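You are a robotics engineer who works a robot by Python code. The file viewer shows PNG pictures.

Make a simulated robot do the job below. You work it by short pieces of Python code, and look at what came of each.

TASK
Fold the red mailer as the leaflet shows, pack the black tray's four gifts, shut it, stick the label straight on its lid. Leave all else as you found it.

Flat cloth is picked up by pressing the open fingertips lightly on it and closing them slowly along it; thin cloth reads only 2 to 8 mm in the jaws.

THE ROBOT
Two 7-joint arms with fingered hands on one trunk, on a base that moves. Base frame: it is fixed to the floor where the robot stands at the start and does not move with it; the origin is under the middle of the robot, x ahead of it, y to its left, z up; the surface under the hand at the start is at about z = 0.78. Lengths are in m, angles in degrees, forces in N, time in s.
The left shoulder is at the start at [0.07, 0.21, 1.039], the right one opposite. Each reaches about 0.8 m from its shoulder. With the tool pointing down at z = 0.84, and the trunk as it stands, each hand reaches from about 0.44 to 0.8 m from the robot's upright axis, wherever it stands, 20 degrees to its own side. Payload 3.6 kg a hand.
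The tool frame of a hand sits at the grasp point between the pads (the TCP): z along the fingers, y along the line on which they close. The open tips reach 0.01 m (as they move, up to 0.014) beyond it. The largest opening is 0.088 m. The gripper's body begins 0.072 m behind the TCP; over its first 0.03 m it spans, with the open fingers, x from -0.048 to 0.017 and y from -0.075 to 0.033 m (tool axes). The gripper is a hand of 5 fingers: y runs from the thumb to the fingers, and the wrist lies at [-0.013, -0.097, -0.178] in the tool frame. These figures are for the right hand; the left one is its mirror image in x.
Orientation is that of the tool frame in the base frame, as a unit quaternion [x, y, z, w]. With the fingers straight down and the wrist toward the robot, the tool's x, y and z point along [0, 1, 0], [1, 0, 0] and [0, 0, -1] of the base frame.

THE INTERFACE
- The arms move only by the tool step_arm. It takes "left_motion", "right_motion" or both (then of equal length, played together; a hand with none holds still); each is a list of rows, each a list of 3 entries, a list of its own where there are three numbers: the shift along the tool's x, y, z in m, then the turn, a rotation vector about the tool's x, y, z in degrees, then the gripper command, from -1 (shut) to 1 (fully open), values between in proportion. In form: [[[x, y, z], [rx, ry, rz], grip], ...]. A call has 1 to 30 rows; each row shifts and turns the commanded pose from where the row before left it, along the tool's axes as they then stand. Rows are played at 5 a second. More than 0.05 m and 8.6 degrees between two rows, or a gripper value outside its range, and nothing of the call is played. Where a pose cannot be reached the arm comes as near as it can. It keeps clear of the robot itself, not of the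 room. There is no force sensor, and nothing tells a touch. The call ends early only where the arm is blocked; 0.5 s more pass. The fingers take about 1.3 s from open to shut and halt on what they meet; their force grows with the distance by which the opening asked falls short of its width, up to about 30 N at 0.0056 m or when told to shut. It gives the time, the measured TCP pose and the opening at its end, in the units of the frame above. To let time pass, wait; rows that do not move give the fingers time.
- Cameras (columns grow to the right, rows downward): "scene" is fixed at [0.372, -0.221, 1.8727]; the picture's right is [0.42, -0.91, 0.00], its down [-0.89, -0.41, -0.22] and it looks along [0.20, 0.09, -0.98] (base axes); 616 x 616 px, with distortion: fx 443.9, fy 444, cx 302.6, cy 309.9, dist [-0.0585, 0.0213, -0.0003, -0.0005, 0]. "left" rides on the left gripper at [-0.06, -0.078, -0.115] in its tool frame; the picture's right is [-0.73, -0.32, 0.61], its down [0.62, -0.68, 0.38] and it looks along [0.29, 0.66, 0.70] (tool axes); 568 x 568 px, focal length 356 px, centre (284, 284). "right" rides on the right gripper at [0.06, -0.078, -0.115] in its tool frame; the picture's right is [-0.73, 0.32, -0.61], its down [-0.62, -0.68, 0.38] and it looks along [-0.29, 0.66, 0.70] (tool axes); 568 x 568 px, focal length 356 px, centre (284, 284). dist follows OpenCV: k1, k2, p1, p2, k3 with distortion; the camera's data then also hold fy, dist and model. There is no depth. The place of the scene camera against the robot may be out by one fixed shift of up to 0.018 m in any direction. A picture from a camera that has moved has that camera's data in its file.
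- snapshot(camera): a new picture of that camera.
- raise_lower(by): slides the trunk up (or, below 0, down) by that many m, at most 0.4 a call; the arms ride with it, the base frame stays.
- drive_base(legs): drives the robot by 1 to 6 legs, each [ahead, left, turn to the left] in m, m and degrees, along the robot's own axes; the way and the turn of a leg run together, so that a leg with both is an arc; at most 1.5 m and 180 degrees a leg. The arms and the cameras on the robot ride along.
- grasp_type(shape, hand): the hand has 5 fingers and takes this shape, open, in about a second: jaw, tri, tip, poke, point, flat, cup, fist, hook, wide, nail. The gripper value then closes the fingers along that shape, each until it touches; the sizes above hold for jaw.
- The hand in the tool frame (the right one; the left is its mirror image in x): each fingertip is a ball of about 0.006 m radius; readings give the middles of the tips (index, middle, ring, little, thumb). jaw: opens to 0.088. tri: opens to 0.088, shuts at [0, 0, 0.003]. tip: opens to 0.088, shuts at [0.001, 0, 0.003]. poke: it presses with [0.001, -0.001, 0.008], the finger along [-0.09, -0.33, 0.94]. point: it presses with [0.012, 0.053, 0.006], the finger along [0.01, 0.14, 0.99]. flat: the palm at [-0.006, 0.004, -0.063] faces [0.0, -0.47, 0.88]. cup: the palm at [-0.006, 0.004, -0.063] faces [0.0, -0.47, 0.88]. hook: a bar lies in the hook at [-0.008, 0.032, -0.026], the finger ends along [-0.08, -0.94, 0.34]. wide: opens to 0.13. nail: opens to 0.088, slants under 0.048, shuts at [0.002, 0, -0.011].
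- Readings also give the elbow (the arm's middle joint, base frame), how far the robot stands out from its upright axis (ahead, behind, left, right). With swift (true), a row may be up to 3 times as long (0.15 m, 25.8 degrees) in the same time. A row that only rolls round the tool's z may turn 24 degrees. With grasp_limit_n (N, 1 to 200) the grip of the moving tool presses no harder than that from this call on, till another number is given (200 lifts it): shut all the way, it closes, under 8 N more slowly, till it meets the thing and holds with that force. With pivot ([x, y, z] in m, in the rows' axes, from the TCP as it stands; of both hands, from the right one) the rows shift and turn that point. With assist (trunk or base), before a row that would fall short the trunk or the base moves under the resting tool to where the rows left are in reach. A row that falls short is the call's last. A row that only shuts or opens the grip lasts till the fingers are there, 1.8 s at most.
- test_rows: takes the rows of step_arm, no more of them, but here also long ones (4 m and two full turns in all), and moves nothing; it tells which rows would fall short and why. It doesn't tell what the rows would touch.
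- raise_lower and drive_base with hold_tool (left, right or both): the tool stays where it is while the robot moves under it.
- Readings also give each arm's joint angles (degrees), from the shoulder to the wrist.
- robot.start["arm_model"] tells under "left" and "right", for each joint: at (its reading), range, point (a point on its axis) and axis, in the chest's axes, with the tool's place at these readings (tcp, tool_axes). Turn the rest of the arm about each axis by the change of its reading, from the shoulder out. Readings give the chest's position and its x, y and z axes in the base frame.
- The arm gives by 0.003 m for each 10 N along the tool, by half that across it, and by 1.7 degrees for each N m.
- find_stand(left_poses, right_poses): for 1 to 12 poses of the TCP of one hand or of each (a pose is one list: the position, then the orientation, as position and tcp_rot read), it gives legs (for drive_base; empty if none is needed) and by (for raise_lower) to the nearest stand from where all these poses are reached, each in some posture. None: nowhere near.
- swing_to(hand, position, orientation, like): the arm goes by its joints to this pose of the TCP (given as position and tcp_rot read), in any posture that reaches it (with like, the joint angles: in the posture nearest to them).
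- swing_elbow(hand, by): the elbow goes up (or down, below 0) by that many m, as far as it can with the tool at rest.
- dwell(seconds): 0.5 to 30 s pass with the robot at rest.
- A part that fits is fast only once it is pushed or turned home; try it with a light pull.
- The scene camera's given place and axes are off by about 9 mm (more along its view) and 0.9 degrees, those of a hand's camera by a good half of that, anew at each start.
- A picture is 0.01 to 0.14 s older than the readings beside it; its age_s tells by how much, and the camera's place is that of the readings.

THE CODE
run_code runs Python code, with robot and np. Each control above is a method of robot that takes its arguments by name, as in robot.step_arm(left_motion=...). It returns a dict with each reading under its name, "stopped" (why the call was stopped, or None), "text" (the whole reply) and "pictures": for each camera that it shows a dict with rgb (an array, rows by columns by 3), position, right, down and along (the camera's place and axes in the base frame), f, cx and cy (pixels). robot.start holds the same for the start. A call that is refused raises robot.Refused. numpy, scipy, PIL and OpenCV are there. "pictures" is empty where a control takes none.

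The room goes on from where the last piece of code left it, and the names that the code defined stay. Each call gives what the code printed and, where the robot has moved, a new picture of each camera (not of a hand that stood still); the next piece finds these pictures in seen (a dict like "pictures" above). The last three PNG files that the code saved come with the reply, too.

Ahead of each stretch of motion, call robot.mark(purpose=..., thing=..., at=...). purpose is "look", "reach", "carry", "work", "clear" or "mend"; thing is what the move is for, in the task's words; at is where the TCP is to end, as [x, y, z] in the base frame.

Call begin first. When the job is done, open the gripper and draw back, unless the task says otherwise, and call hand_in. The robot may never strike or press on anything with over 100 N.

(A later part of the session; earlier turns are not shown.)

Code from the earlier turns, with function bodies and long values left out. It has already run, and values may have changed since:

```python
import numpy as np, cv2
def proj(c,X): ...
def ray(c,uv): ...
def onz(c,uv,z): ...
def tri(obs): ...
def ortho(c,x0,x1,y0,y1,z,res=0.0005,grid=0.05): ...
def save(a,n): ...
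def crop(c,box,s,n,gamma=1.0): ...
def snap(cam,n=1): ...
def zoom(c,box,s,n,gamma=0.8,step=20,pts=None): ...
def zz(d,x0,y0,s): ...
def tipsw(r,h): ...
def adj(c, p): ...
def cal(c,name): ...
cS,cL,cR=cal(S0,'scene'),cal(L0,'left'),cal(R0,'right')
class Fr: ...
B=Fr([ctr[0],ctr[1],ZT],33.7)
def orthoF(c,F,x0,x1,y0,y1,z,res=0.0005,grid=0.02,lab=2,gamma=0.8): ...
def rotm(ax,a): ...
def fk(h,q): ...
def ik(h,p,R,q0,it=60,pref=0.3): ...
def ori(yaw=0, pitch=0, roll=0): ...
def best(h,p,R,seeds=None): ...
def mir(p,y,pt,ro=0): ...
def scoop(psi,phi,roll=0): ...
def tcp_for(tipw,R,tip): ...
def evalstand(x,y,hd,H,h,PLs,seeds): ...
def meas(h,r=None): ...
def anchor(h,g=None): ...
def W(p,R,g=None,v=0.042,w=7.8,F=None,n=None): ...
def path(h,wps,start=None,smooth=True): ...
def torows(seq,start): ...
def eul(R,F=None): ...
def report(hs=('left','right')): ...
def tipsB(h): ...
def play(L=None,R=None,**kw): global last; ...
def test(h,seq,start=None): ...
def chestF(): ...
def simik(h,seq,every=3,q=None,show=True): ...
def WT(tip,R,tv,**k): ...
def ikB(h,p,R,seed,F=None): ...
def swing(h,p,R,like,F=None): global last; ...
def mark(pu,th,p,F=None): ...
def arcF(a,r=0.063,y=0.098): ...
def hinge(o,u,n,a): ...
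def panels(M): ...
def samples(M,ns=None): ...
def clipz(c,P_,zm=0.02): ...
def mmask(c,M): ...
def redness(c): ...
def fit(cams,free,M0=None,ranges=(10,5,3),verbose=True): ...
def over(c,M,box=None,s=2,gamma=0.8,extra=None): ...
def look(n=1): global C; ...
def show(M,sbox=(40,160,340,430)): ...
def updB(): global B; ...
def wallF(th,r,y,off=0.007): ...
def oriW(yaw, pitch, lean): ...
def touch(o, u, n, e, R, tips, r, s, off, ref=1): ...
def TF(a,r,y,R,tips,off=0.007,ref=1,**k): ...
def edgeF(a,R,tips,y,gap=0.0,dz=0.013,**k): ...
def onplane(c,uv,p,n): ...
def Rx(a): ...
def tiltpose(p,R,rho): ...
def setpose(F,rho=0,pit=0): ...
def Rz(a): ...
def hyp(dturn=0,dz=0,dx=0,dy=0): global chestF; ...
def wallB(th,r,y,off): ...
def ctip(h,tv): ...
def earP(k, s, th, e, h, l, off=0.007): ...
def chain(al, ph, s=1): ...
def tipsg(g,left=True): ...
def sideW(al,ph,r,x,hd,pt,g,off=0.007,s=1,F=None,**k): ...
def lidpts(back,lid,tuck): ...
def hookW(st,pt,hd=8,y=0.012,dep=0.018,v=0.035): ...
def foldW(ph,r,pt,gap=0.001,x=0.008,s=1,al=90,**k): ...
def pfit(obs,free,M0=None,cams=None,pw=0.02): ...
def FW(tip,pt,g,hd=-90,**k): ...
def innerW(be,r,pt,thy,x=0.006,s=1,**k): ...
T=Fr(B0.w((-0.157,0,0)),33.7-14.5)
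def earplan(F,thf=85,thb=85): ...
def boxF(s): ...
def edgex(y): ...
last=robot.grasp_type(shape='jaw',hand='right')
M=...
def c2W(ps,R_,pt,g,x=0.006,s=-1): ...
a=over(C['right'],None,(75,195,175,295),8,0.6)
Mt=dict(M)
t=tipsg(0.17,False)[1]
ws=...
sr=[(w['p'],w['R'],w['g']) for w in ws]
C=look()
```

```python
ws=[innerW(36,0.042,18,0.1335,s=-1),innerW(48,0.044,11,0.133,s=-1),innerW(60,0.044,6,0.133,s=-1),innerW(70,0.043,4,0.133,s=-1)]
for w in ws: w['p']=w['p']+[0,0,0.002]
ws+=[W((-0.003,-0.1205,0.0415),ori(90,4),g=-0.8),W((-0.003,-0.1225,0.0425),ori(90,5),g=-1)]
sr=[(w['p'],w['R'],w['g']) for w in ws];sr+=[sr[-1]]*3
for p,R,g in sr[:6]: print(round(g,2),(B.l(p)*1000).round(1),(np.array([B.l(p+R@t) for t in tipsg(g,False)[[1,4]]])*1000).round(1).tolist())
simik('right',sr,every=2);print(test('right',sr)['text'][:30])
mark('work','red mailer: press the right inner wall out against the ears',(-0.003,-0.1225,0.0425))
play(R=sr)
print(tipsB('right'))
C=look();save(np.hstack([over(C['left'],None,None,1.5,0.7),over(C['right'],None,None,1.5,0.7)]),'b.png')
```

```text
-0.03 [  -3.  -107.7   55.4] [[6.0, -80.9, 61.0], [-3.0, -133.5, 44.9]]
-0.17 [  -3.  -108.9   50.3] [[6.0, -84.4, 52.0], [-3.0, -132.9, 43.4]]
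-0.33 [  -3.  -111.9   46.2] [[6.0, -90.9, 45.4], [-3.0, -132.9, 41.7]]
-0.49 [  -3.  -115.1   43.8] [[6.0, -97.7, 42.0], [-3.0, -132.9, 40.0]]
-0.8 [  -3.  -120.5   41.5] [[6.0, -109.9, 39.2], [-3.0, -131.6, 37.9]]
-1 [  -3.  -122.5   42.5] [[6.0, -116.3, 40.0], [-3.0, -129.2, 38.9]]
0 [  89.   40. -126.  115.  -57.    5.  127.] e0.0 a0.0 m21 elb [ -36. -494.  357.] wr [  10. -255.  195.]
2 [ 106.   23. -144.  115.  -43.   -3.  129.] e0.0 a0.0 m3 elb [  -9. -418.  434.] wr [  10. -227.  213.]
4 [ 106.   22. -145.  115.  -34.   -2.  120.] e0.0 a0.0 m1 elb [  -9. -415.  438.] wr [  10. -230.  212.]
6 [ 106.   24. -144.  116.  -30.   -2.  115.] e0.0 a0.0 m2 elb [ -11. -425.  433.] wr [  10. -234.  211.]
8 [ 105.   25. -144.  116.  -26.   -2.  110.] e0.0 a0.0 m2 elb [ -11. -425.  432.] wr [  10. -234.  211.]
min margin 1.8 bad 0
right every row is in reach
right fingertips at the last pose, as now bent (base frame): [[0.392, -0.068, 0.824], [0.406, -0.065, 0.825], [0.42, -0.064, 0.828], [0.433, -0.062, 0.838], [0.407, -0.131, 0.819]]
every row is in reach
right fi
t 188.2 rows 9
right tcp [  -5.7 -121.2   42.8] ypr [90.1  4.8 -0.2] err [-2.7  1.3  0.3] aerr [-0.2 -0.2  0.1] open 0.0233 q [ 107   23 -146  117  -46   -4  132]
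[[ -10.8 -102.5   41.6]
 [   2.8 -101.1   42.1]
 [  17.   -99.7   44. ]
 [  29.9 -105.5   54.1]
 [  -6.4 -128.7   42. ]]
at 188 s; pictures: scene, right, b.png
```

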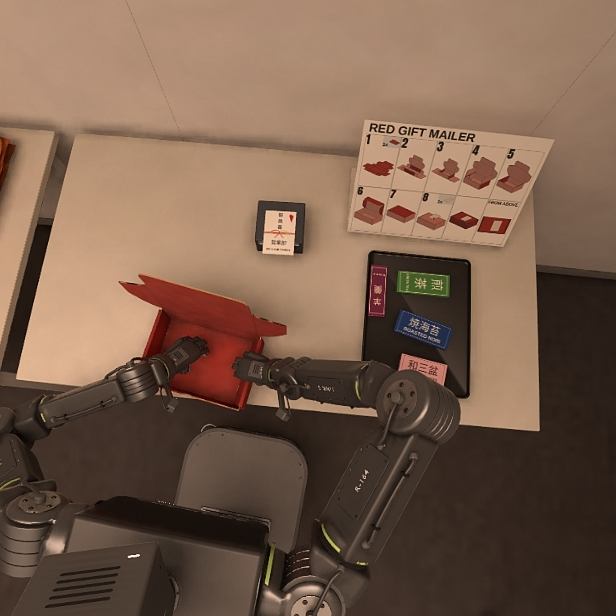

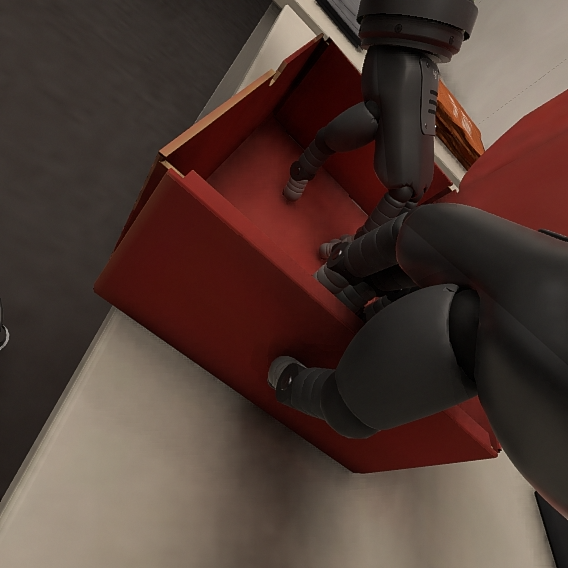

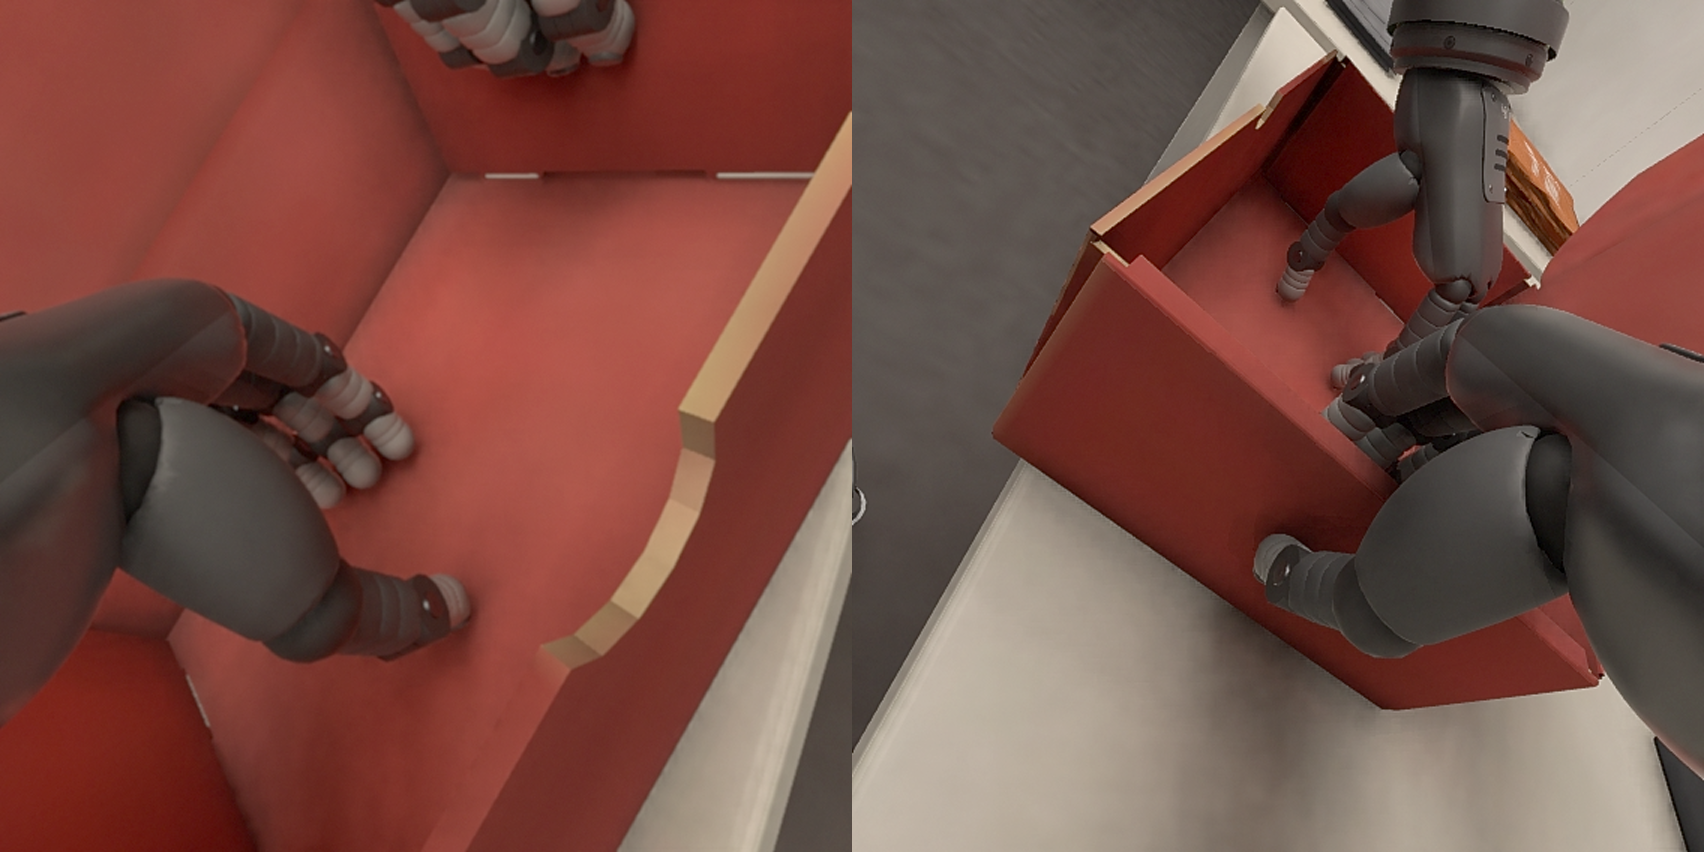

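```python
import inspect
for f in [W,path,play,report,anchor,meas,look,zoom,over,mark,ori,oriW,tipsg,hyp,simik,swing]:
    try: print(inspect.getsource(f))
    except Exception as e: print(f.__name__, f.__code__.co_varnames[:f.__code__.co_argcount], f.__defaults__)
report()
C=look()
for k in ['scene','left','right']:
    from PIL import Image
    Image.fromarray(C[k]['rgb']).save(f'/tmp/c_{k}.png')
print(M)
```

```text
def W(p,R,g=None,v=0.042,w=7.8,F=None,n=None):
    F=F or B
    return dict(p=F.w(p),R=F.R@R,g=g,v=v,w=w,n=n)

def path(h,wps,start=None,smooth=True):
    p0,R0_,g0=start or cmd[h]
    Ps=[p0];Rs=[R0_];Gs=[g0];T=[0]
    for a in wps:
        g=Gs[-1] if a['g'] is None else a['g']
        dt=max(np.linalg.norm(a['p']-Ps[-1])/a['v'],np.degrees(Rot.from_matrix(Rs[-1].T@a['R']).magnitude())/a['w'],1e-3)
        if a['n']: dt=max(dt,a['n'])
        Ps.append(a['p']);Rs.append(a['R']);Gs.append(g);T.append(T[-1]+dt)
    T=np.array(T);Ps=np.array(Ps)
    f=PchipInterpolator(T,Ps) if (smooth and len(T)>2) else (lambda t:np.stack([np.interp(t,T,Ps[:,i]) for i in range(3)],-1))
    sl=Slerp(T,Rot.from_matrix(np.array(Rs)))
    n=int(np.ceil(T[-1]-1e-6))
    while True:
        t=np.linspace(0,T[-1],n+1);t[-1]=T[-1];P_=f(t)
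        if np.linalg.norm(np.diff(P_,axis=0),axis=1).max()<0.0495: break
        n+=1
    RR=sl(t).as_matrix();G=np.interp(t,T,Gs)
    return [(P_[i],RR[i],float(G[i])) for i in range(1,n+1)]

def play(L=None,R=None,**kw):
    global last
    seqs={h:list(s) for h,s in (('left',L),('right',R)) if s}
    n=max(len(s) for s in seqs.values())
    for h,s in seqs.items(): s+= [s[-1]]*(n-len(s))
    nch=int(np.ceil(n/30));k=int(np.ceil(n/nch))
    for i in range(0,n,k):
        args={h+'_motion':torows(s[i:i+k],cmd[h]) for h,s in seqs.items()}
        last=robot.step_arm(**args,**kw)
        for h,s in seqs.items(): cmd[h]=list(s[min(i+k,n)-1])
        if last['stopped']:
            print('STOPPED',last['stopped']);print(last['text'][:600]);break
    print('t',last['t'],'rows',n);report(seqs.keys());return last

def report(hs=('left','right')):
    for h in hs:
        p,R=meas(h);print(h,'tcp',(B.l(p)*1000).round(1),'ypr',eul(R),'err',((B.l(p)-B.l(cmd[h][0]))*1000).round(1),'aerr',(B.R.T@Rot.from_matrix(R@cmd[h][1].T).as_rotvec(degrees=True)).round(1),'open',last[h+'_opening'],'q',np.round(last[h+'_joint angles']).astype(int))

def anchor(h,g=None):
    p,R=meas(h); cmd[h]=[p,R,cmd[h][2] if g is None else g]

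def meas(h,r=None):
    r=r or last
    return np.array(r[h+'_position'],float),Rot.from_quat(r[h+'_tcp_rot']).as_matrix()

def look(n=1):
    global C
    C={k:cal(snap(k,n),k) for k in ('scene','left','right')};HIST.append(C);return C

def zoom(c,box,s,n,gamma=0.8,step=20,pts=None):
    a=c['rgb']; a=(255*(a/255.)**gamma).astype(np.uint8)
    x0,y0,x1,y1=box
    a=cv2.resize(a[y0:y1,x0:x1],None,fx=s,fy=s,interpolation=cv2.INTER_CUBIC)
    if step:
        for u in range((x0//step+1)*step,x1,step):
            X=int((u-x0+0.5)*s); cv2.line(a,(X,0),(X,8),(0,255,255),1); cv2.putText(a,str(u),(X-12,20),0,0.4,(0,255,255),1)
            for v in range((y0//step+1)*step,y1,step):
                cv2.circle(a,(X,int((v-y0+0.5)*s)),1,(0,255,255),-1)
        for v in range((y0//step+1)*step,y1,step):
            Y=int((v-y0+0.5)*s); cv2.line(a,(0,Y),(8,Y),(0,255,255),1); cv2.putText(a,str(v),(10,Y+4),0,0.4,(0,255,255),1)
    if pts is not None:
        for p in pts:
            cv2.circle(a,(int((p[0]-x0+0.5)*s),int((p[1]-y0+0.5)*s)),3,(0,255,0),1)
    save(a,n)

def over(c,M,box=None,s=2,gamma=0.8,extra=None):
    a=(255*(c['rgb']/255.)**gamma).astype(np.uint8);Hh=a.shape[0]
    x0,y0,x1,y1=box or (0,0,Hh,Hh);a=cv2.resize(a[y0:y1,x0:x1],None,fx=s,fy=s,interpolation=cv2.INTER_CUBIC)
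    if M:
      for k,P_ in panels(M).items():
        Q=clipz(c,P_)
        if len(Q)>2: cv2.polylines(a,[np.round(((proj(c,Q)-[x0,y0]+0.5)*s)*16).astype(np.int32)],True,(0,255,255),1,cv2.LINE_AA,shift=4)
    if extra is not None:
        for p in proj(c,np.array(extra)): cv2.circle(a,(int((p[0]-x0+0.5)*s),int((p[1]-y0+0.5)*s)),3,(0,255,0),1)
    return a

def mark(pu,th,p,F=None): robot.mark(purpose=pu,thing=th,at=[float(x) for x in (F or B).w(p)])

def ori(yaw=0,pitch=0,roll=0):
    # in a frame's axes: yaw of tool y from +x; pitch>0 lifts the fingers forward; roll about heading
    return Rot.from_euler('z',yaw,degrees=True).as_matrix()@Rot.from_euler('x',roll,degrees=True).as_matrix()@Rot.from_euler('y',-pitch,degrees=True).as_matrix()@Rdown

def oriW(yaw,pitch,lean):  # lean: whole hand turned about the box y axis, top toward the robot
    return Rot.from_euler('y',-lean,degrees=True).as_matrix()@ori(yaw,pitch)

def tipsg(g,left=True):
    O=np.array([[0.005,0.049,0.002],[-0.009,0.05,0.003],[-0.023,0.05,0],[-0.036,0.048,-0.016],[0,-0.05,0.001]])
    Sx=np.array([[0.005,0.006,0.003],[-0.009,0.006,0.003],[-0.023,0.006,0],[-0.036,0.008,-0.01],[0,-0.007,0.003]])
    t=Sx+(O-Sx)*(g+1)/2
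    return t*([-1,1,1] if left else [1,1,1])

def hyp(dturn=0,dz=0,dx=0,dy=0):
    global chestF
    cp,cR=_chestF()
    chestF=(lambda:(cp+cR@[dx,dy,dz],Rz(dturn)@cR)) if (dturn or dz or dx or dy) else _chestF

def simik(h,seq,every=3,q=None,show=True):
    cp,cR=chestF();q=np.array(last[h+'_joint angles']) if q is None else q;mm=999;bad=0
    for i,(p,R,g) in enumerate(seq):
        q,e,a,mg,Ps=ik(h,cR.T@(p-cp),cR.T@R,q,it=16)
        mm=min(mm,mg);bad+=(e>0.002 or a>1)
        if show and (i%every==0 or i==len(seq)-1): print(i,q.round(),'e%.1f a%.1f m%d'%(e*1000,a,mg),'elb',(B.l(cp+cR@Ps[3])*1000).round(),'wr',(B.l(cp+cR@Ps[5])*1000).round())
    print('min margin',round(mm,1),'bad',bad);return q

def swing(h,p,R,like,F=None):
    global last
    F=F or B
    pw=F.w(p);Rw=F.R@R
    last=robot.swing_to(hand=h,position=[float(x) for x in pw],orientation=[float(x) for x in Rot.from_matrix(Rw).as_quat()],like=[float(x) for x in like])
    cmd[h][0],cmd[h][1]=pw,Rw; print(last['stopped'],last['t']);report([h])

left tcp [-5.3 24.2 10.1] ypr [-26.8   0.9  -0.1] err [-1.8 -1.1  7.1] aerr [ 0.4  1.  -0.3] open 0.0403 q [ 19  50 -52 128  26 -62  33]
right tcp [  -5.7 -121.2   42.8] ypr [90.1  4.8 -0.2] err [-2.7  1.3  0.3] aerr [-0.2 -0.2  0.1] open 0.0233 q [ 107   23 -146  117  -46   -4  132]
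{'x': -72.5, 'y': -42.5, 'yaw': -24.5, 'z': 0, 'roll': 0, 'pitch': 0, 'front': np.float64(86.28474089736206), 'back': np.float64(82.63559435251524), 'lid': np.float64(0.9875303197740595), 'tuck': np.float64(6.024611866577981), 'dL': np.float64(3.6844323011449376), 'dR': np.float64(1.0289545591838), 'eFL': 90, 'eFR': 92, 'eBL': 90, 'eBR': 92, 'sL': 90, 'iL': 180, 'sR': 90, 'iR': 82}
at 188 s; pictures: c_scene.png, c_left.png, c_right.png
```

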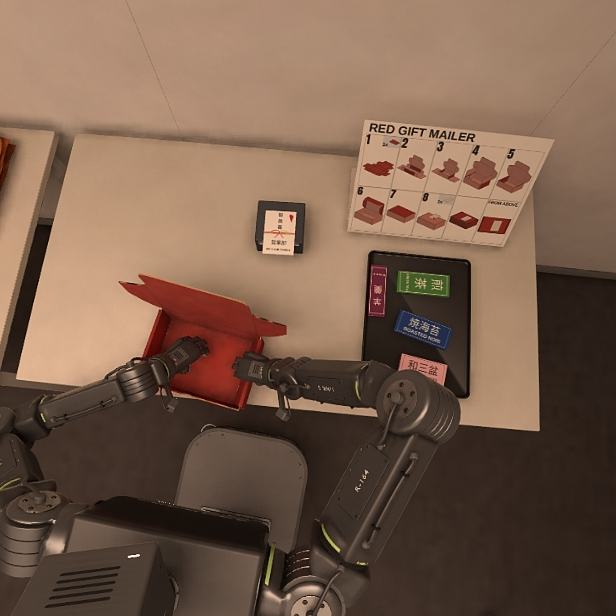

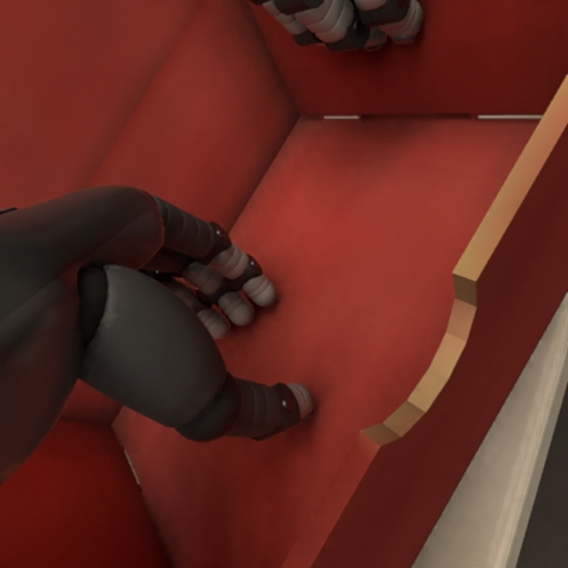

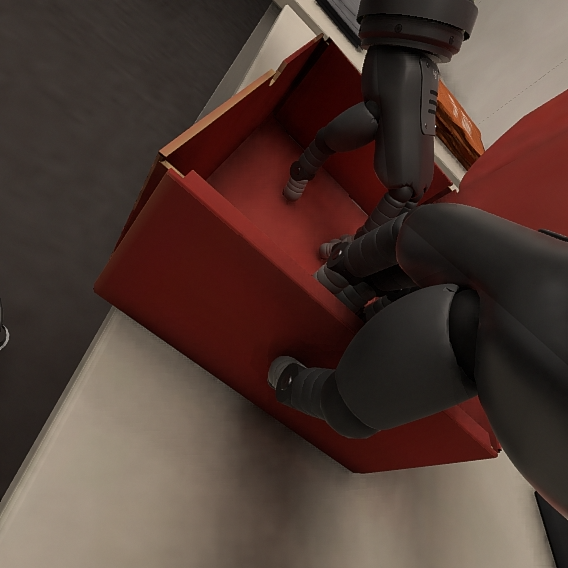

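```python
s=path('right',[W([-0.003,-0.1225,0.048],ori(90,8),n=3),W([-0.003,-0.1225,0.048],ori(90,8),n=3)])
simik('right',s,2)
print(test('right',s)['text'][:300])
```

```text
0 [ 105.   26. -144.  116.  -44.   -2.  128.] e0.0 a0.0 m2 elb [ -12. -430.  432.] wr [  10. -237.  212.]
2 [ 104.   29. -142.  116.  -40.   -1.  121.] e0.0 a0.0 m5 elb [ -15. -444.  422.] wr [  10. -243.  211.]
4 [ 104.   29. -142.  116.  -35.   -1.  116.] e0.0 a0.0 m5 elb [ -15. -445.  422.] wr [  10. -243.  211.]
5 [ 103.   29. -142.  116.  -34.   -1.  114.] e0.0 a0.0 m5 elb [ -15. -445.  421.] wr [  10. -243.  211.]
min margin 2.9 bad 0
right every row is in reach
right fingertips at the last pose, as now bent (base frame): [[0.394, -0.081, 0.83], [0.408, -0.078, 0.83], [0.422, -0.075, 0.833], [0.435, -0.078, 0.843], [0.403, -0.108, 0.83]]
every row is in reach
right fingertips at the last pose, as now bent (base frame): [[0.394, -0.081, 0.83], [0.408, -0.078, 0.83], [0.422, -0.075, 0.833], [0.435, -0.078, 0.843], [0.403, -0.108, 0.83]]
at 188 s; pictures: scene
```

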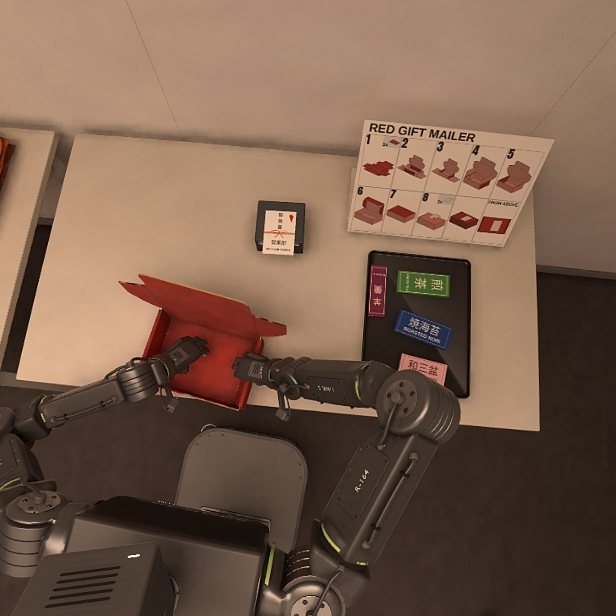

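```python
mark('work','right inner wall of the red mailer',[-0.003,-0.1225,0.048])
play(R=s)
```

```text
t 190.0 rows 6
right tcp [  -5.2 -122.3   45.9] ypr [90.3  7.4 -0. ] err [-2.2  0.2 -2.1] aerr [-0.6 -0.   0.3] open 0.01 q [ 104   28 -143  117  -48   -2  130]
at 190 s; pictures: scene, right
```

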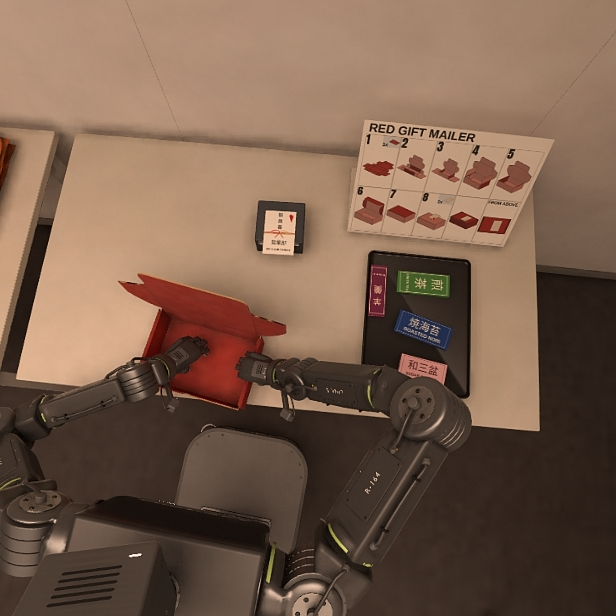

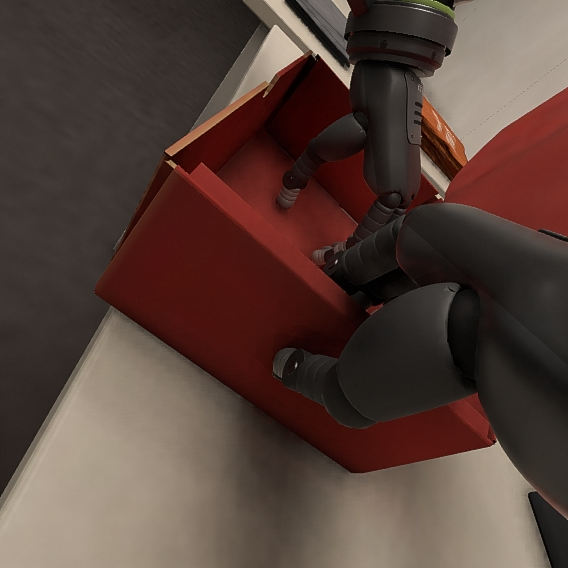

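```python
C=look()
zoom(C['left'],(240,0,568,200),3,'/tmp/a.png')
for pit in (6,3,0):
    s=path('right',[W([-0.003,-0.1225,0.036],ori(90,pit),n=4),W([-0.003,-0.1225,0.036],ori(90,pit),n=2)])
    simik('right',s,6)
```

```text
0 [ 103.   28. -142.  116.  -44.   -2.  126.] e0.0 a0.0 m4 elb [ -13. -440.  422.] wr [  10. -242.  207.]
5 [ 103.   26. -143.  115.  -29.   -2.  111.] e0.0 a0.0 m3 elb [ -10. -431.  422.] wr [  10. -237.  203.]
min margin 3.5 bad 0
0 [ 104.   26. -143.  116.  -43.   -2.  126.] e0.0 a0.0 m3 elb [ -12. -435.  426.] wr [  10. -240.  209.]
5 [ 106.   22. -146.  115.  -24.   -3.  110.] e0.0 a0.0 m1 elb [  -7. -411.  437.] wr [  10. -229.  209.]
min margin 1.0 bad 0
0 [ 105.   25. -144.  116.  -42.   -2.  126.] e0.0 a0.0 m3 elb [ -11. -430.  430.] wr [  10. -237.  210.]
5 [ 108.   18. -147.  115.   -5.   -3.   95.] e1.9 a0.2 m0 elb [  -6. -394.  448.] wr [  10. -218.  215.]
min margin 0.0 bad 2
at 190 s; pictures: a.png
```

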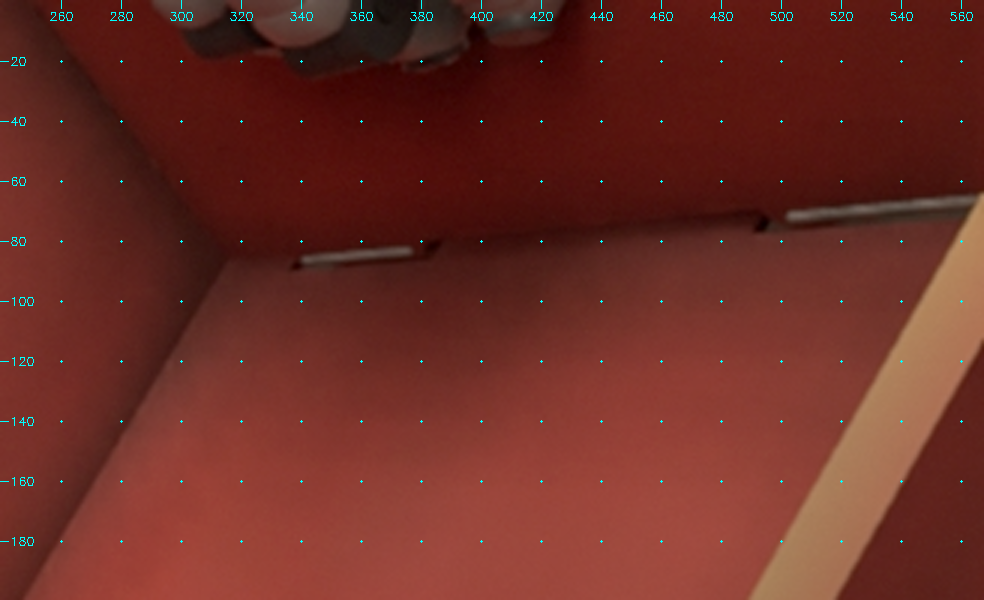

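```python
s=path('right',[W([-0.003,-0.1225,0.035],ori(90,3.5),n=4),W([-0.003,-0.1225,0.035],ori(90,3.5),n=2)])
mark('work','right inner wall of the red mailer',[-0.003,-0.1225,0.035])
play(R=s)
C=look()
zoom(C['left'],(240,0,568,200),3,'/tmp/a.png')
print(last['text'][:1500])
```

```text
t 191.4 rows 6
right tcp [  -5.4 -122.5   44. ] ypr [90.5  3.9 -0.4] err [-2.4 -0.   9. ] aerr [ 0.4 -0.4  0.5] open 0.0077 q [ 107   22 -146  116  -45   -3  131]
t: 191.4
left_position: [0.3788, 0.044, 0.7936]
left_tcp_rot: [0.805, 0.593, 0.006, 0.008]
left_opening: 0.0404
left_shape: jaw
left_fingertips: [[-0.0047, 0.0251, 0.0031], [0.01, 0.0256, 0.0038], [0.0233, 0.0262, 0.0005], [0.0357, 0.0283, -0.0096], [0.0008, -0.0255, 0.0027]]
left_joint angles: [19.0, 50.1, -51.7, 128.0, 25.2, -61.7, 33.3]
left_elbow: [0.0726, 0.2857, 0.9679]
right_position: [0.4022, -0.0999, 0.8265]
right_tcp_rot: [-0.085, 0.996, 0.034, 0.001]
right_opening: 0.0077
right_shape: jaw
right_fingertips: [[0.0064, 0.0117, 0.0023], [-0.0101, 0.0114, 0.003], [-0.0229, 0.0117, -0.0004], [-0.0366, 0.0128, -0.011], [0.0019, -0.0044, -0.0002]]
right_joint angles: [107.4, 22.0, -146.5, 116.2, -45.3, -3.4, 130.9]
right_elbow: [0.447, -0.384, 1.226]
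right joints allow a turn about the tool's z of: [0.0, -300.0]
trunk travel left (down, up): [-0.696, 0.244]
robot x, y, heading: [0.0251, -0.1746, 14.3]
stands out: [0.454, 0.267, 0.504, 0.383]
chest position: [0.0253, -0.1741, 1.1617]
chest axes: [[0.9686, 0.2488, 0.0014], [-0.2488, 0.9686, 0.0007], [-0.0012, -0.001, 1.0]]
at 191 s; pictures: scene, right, a.png
```

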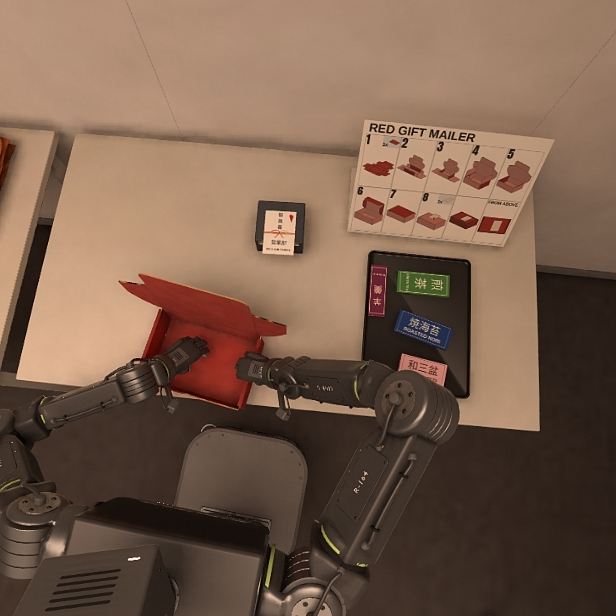

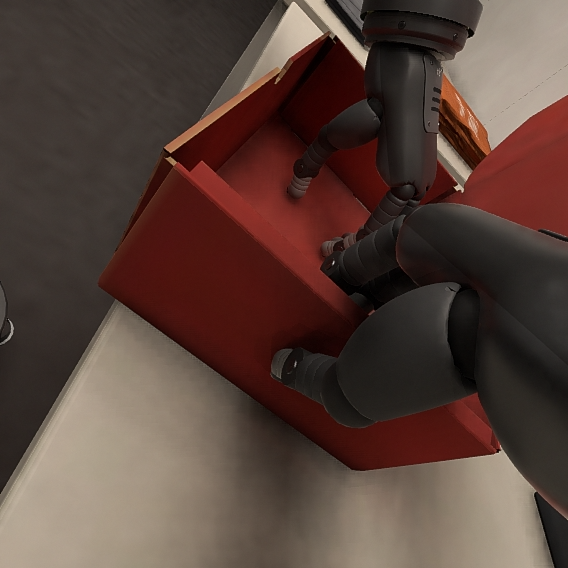

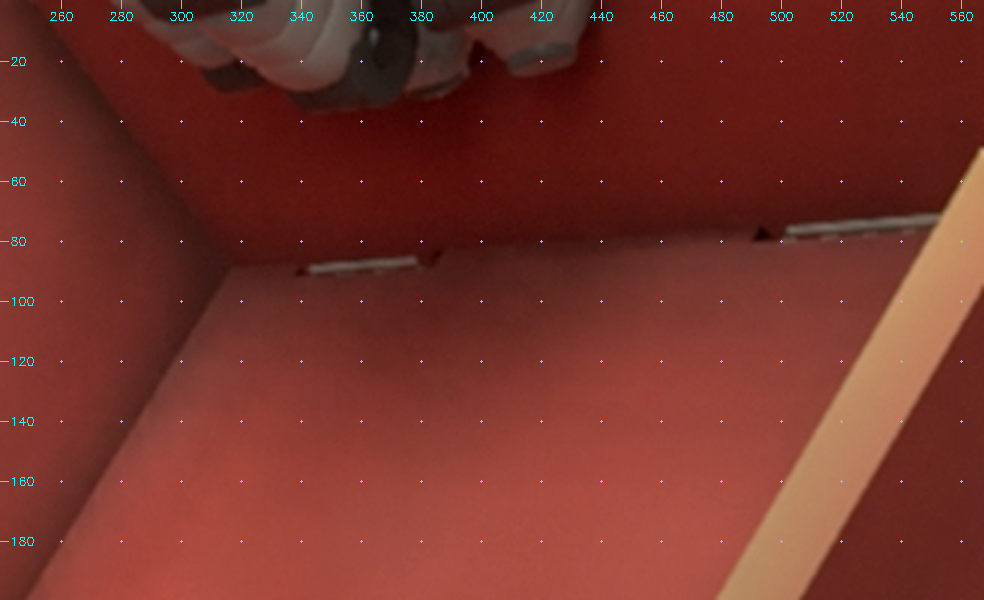

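```python
a=orthoF(cS,T,30,450,-700,-370,30,2.2,50)
save(a,'/tmp/a.png')
cp,cR=chestF()
for h in ('left','right'):
    am=robot.start['arm_model'][h]
print(T.l(cp)*1000, T.l(cS['position'])*1000)
```

```text
[-314.4571  -85.8386  379.2   ] [  -6.6926 -256.3064 1093.1184]
at 191 s; pictures: a.png
```

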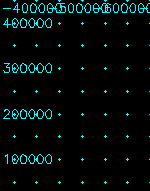

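```python
a=orthoF(cS,T,0.030,0.450,-0.700,-0.370,0.030,0.00045,0.02)
save(a,'/tmp/a.png')
zoom(cS,(355,240,485,410),6,'/tmp/b.png',step=10)
zoom(cS,(335,105,565,260),5,'/tmp/c.png',step=0)
```

```text
at 191 s; pictures: a.png, b.png, c.png
```

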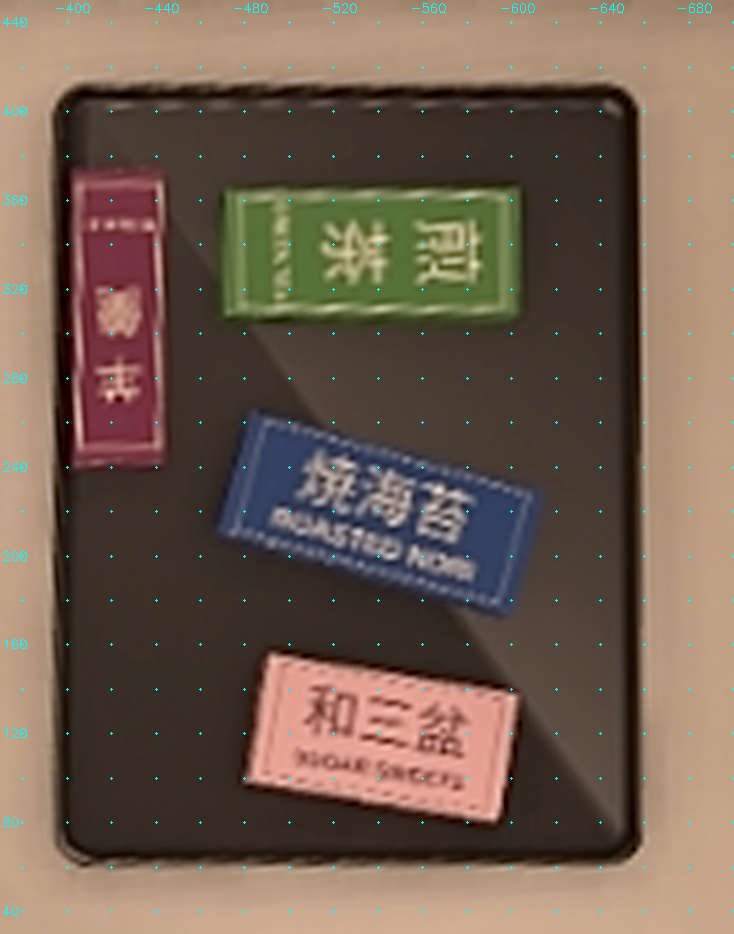

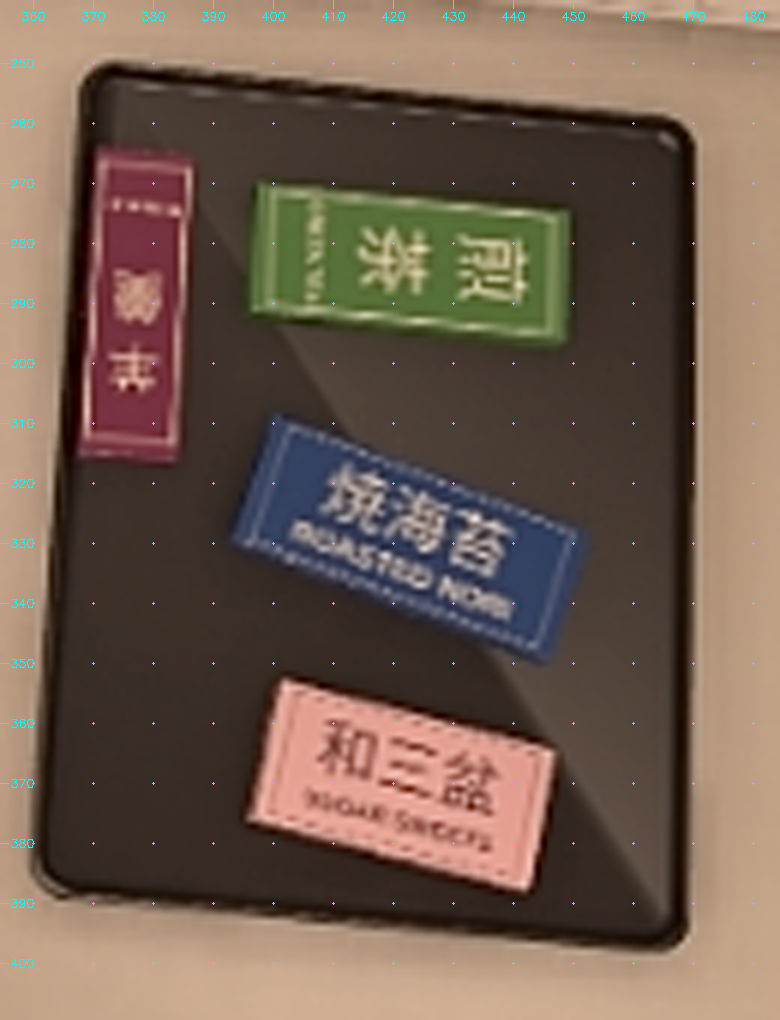

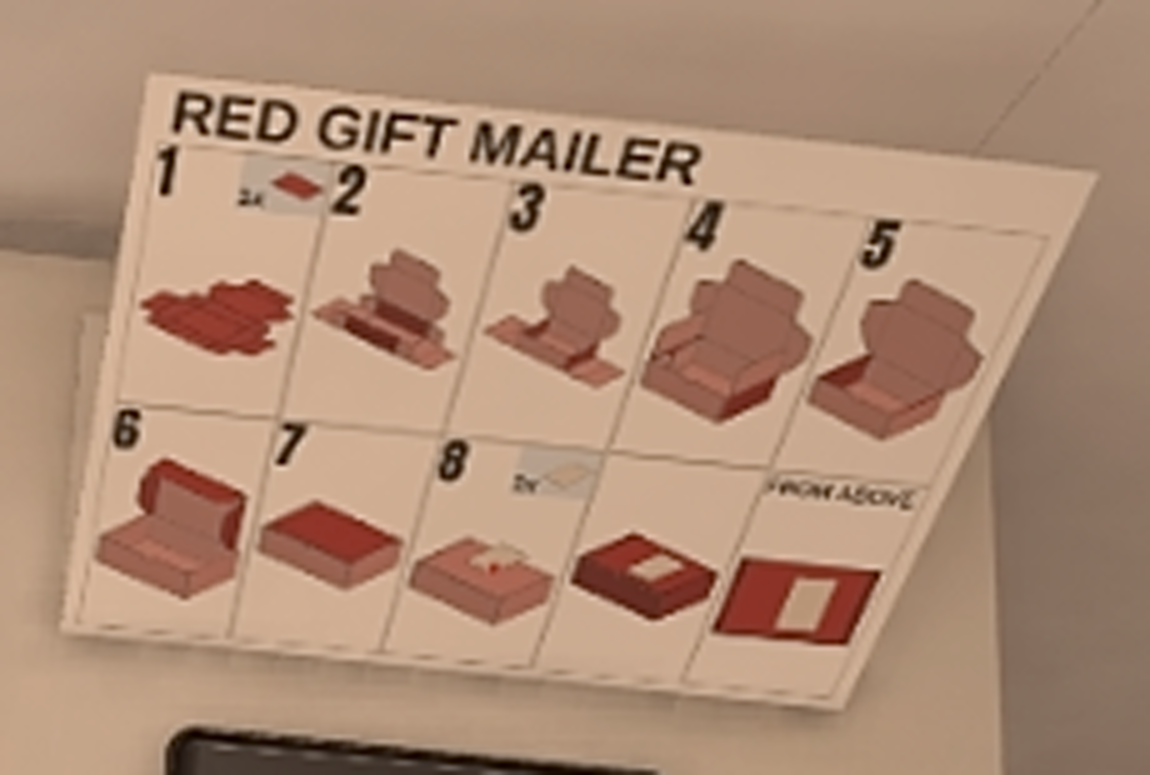

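```python
sR=path('right',[W([-0.004,-0.1225,0.046],ori(90,5),g=-0.3,n=2),W([-0.004,-0.124,0.105],ori(88,8),g=-0.2,v=0.03),W([0.03,-0.27,0.15],ori(45,8),g=0.3,F=T),W([0.085,-0.50,0.135],ori(-5,0),g=0.8,F=T)])
print(len(sR));simik('right',sR,2)
sL=path('left',[W([-0.005,0.025,0.012],ori(-26,0),n=2),W([-0.012,0.03,0.105],ori(-30,0),v=0.035),W([-0.05,0.20,0.14],ori(-65,0),v=0.035)])
print(len(sL));simik('left',sL,2)
print(test('right',sR)['text'][:300]);print(test('left',sL)['text'][:300])
```

```text
15
0 [ 105.   23. -145.  115.  -41.   -2.  126.] e0.0 a0.0 m1 elb [ -10. -417.  434.] wr [   9. -232.  208.]
2 [ 110.   26. -144.  119.  -34.   -1.  121.] e0.0 a0.0 m2 elb [ -20. -436.  453.] wr [   7. -239.  238.]
4 [ 120.   30. -147.  127.  -16.   -7.  112.] e0.5 a0.1 m0 elb [ -42. -455.  496.] wr [ -12. -257.  283.]
6 [ 121.   55. -144.  140.   42.  -20.   50.] e0.0 a0.0 m3 elb [-108. -565.  458.] wr [ -52. -321.  307.]
8 [ 104.   82. -123.  144.   54.  -38.   32.] e14.4 a1.8 m0 elb [-208. -633.  380.] wr [ -75. -381.  312.]
10 [  95.   93. -112.  144.   56.  -43.   34.] e2.8 a0.4 m0 elb [-262. -645.  369.] wr [ -84. -418.  318.]
12 [  91.   96. -105.  137.   57.  -47.   38.] e0.0 a0.0 m7 elb [-278. -647.  371.] wr [ -62. -456.  318.]
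14 [  87.   93. -101.  125.   57.  -49.   44.] e0.0 a0.0 m19 elb [-263. -645.  373.] wr [ -19. -495.  313.]
min margin 0.0 bad 3
11
0 [ 19.  50. -53. 126.  25. -60.  33.] e0.0 a0.0 m17 elb [-273.  307.  185.] wr [-88.  81. 181.]
2 [ 24.  52. -54. 129.  29. -63.  35.] e0.0 a0.0 m14 elb [-261.  315.  199.] wr [-87.  81. 205.]
4 [ 38.  58. -57. 137.  42. -68.  37.] e0.0 a0.0 m6 elb [-239.  337.  247.] wr [-89.  88. 278.]
6 [ 41.  66. -55. 137.  57. -60.  21.] e0.0 a0.0 m6 elb [-259.  360.  283.] wr [-85. 125. 300.]
8 [ 41.  81. -53. 133.  83. -50. -10.] e0.0 a0.0 m11 elb [-307.  382.  337.] wr [-81. 198. 313.]
10 [ 39.  92. -53. 121. 114. -51. -53.] e0.0 a0.0 m22 elb [-349.  387.  383.] wr [-79. 293. 318.]
min margin 6.1 bad 0
right right hand would fall short: row 8, 9 (row 8: joint 3, 4 at its end (1 is at the shoulder); short by 0.008 m and 2.0 degrees; another posture of the arm reaches the last pose; with assist the robot looks for a place from which the rows are in reach)
right fingertips at the last pose, as now bent (base frame): [[0.547, -0.424, 0.916], [0.551, -0.44, 0.916], [0.555, -0.452, 0.92], [0.558, -0.465, 0.93], [0.533, -0.433, 0.919]]
right hand would fall short: row 8, 9 (row 8: joint 3, 4 at its end (1 is at the shoulder); short by 0.008 m and 2.0 degrees; another posture of the arm reaches the last pose; with assist the robot looks for a place from which the rows are in reach)
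right fingertips at the last pose, as now bent (ba
left every row is in reach
left fingertips at the last pose, as now bent (base frame): [[0.318, 0.187, 0.921], [0.33, 0.195, 0.921], [0.341, 0.202, 0.924], [0.353, 0.208, 0.934], [0.293, 0.233, 0.923]]
every row is in reach
left fingertips at the last pose, as now bent (base frame): [[0.318, 0.187, 0.921], [0.33, 0.195, 0.921], [0.341, 0.202, 0.924], [0.353, 0.208, 0.934], [0.293, 0.233, 0.923]]
at 191 s; pictures: scene
```

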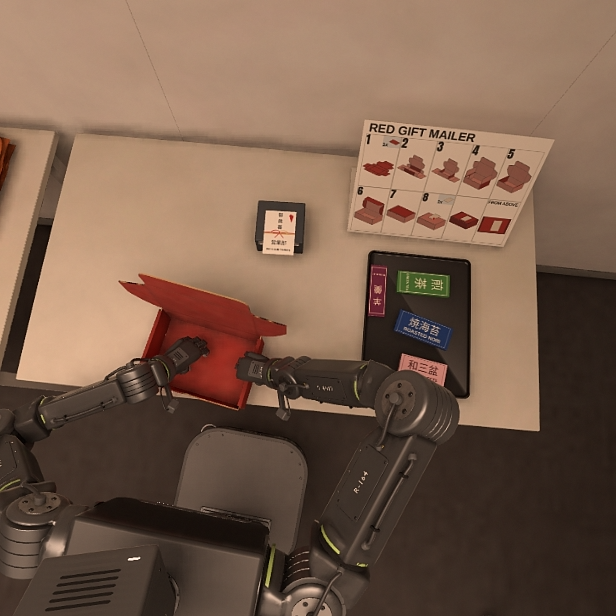

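```python
sR=path('right',[W([-0.004,-0.1225,0.046],ori(90,5),g=-0.3,n=2),W([-0.004,-0.124,0.10],ori(86,10),g=-0.2,v=0.03),W([0.085,-0.29,0.125],ori(45,6),g=0.3,F=T),W([0.095,-0.51,0.125],ori(-7,0),g=0.8,F=T)])
print(len(sR));simik('right',sR,2)
for p,R,g in sR: print((B.l(p)*1000).round(), (B.l(p+R@[0.005,0.055,0])*1000).round(), (B.l(p+R@[-0.048,0.055,-0.02])*1000).round(),round(g,2))
print(test('right',sR)['text'][:100])
```

```text
15
0 [ 105.   23. -145.  115.  -41.   -2.  126.] e0.0 a0.0 m1 elb [ -10. -417.  434.] wr [   9. -232.  208.]
2 [ 109.   27. -144.  119.  -34.   -3.  120.] e0.0 a0.0 m3 elb [ -21. -441.  451.] wr [   4. -243.  236.]
4 [ 118.   32. -147.  127.  -15.   -8.  109.] e0.0 a0.0 m0 elb [ -41. -466.  483.] wr [ -11. -265.  271.]
6 [ 119.   55. -144.  131.   50.  -16.   41.] e0.0 a0.0 m2 elb [-102. -563.  450.] wr [ -14. -336.  288.]
8 [ 103.   75. -123.  131.   62.  -32.   25.] e0.0 a0.0 m13 elb [-174. -620.  386.] wr [ -18. -391.  293.]
10 [  94.   84. -112.  129.   60.  -38.   30.] e0.0 a0.0 m14 elb [-216. -635.  372.] wr [ -19. -432.  297.]
12 [  88.   89. -105.  126.   58.  -43.   37.] e0.0 a0.0 m18 elb [-241. -642.  370.] wr [ -16. -468.  300.]
14 [  85.   91. -100.  121.   56.  -48.   46.] e0.0 a0.0 m22 elb [-254. -644.  372.] wr [  -8. -500.  303.]
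min margin 0.0 bad 0
[  -4. -122.   38.] [ -9. -68.  42.] [ 44. -69.  62.] -0.66
[  -4. -122.   45.] [ -9. -68.  50.] [ 44. -69.  70.] -0.32
[  -4. -123.   73.] [ -7. -68.  80.] [ 46. -73. 100.] -0.25
[  -4. -124.  101.] [ -5. -70. 110.] [ 48. -77. 130.] -0.19
[   1. -142.  111.] [  8. -88. 119.] [  59. -102.  139.] -0.07
[  13. -179.  118.] [  27. -126.  126.] [  76. -147.  145.] 0.05
[  27. -225.  123.] [  48. -174.  130.] [  94. -200.  149.] 0.17
[  39. -265.  125.] [  66. -217.  131.] [ 108. -249.  151.] 0.29
[  47. -298.  125.] [  80. -254.  130.] [ 119. -290.  150.] 0.37
[  55. -330.  125.] [  94. -290.  129.] [ 127. -332.  149.] 0.44
[  63. -361.  125.] [ 106. -327.  128.] [ 134. -373.  148.] 0.51
[  70. -393.  125.] [ 118. -364.  128.] [ 140. -413.  147.] 0.58
[  77. -423.  125.] [ 127. -401.  127.] [ 143. -452.  146.] 0.66
[  83. -453.  125.] [ 136. -438.  126.] [ 145. -490.  146.] 0.73
[  88. -482.  125.] [ 142. -474.  125.] [ 145. -527.  145.] 0.8
right every row is in reach
right fingertips at the last pose, as now bent (base frame): [[0.56, -0.431, 0.905], [0.563, -0.447, 0.905], [0.567, -0.459, 0.909], [0.57, -0.472, 0.92], [0.545, -0.439, 0.908]]
every row is in reach
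right fingertips at the last pose, as now bent (base frame): [[0.56, -0.431, 0
at 191 s; pictures: scene
```

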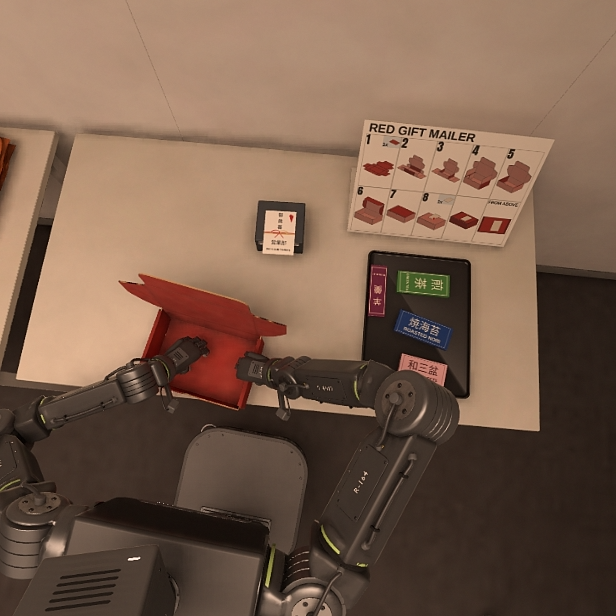

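```python
sR=path('right',[W([-0.004,-0.1225,0.046],ori(90,5),g=-0.3,n=3),W([-0.004,-0.124,0.10],ori(86,10),g=-0.25,v=0.03),W([-0.002,-0.225,0.122],ori(68,8),g=0.0),W([0.075,-0.36,0.125],ori(30,4),g=0.4,F=T),W([0.095,-0.51,0.125],ori(-7,0),g=0.8,F=T)])
print(len(sR));simik('right',sR,20)
r=test('right',sR)['text'];print(r[:100])
sL=path('left',[W([-0.007,0.025,0.003],ori(-26,0),n=2),W([-0.005,0.025,0.012],ori(-26,0),n=2),W([-0.012,0.03,0.105],ori(-30,0),v=0.035),W([-0.05,0.20,0.14],ori(-65,0),v=0.035)])
if 'every row' in r:
    mark('clear','red mailer',[0.095,-0.51,0.125],T)
    play(L=sL,R=sR)
```

```text
17
0 [ 105.   22. -146.  115.  -41.   -3.  126.] e0.0 a0.0 m1 elb [  -9. -415.  434.] wr [   9. -231.  207.]
16 [ 82.  91. -98. 121.  56. -48.  46.] e0.0 a0.0 m22 elb [-254. -644.  372.] wr [  -8. -500.  303.]
min margin 0.0 bad 0
right every row is in reach
right fingertips at the last pose, as now bent (base frame): [[0.56, -0.431, 0.906], [0.563, -0.447, 0.906], [0.567, -0.459, 0.91], [0.57, -0.472, 0.92], [0.545, -0.44, 0.909]]
every row is in reach
right fingertips at the last pose, as now bent (base frame): [[0.56, -0.431, 0
t 195.5 rows 17
left tcp [-49.7 199.4 142.3] ypr [-65.2  -0.3  -0. ] err [ 0.3 -0.6  2.3] aerr [ 0.2  0.1 -0.2] open 0.0392 q [ 30  94 -43 123 115 -51 -52]
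right tcp [  86.1 -483.7  126.3] ypr [ 3.3 -0.   0. ] err [-1.5 -1.6  1.3] aerr [0.  0.  0.3] open 0.0784 q [ 112   94 -125  122   57  -50   43]
at 196 s; pictures: scene, right, left
```

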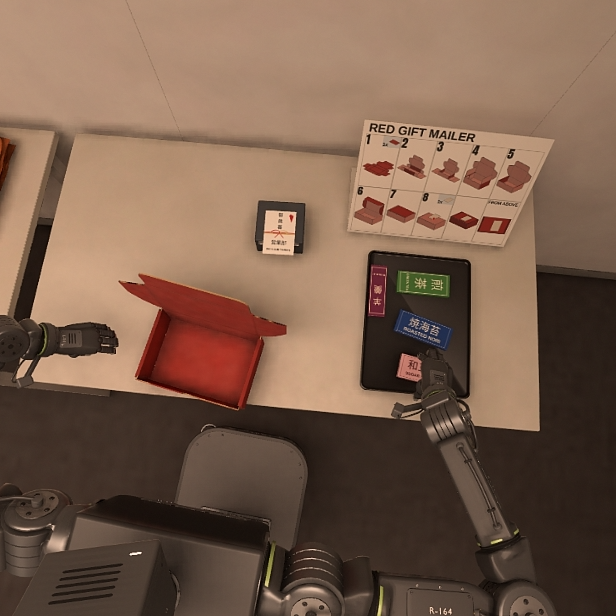

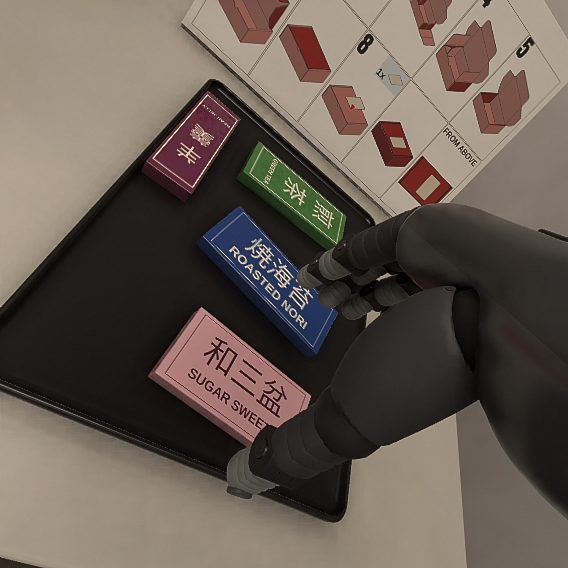

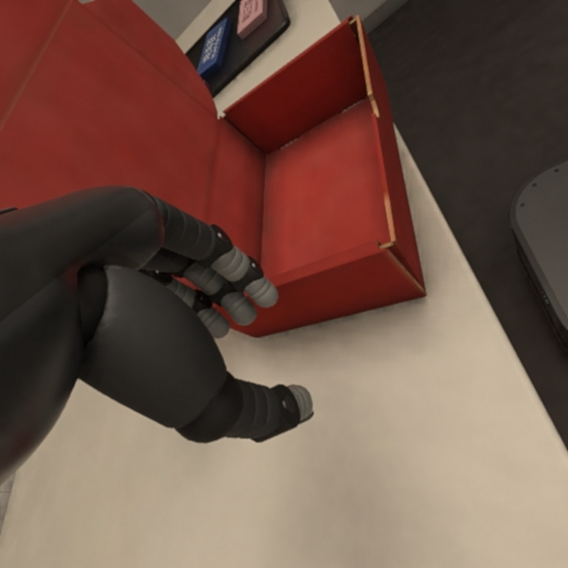

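```python
C=look(4)
CG=C
zoom(C['right'],(130,80,370,280),4,'/tmp/a.png',gamma=0.55,step=10)
zoom(C['right'],(130,250,370,460),4,'/tmp/b.png',gamma=0.55,step=10)
zoom(C['right'],(300,40,540,230),4,'/tmp/c.png',gamma=0.7,step=0)
```

```text
at 196 s; pictures: a.png, b.png, c.png
```

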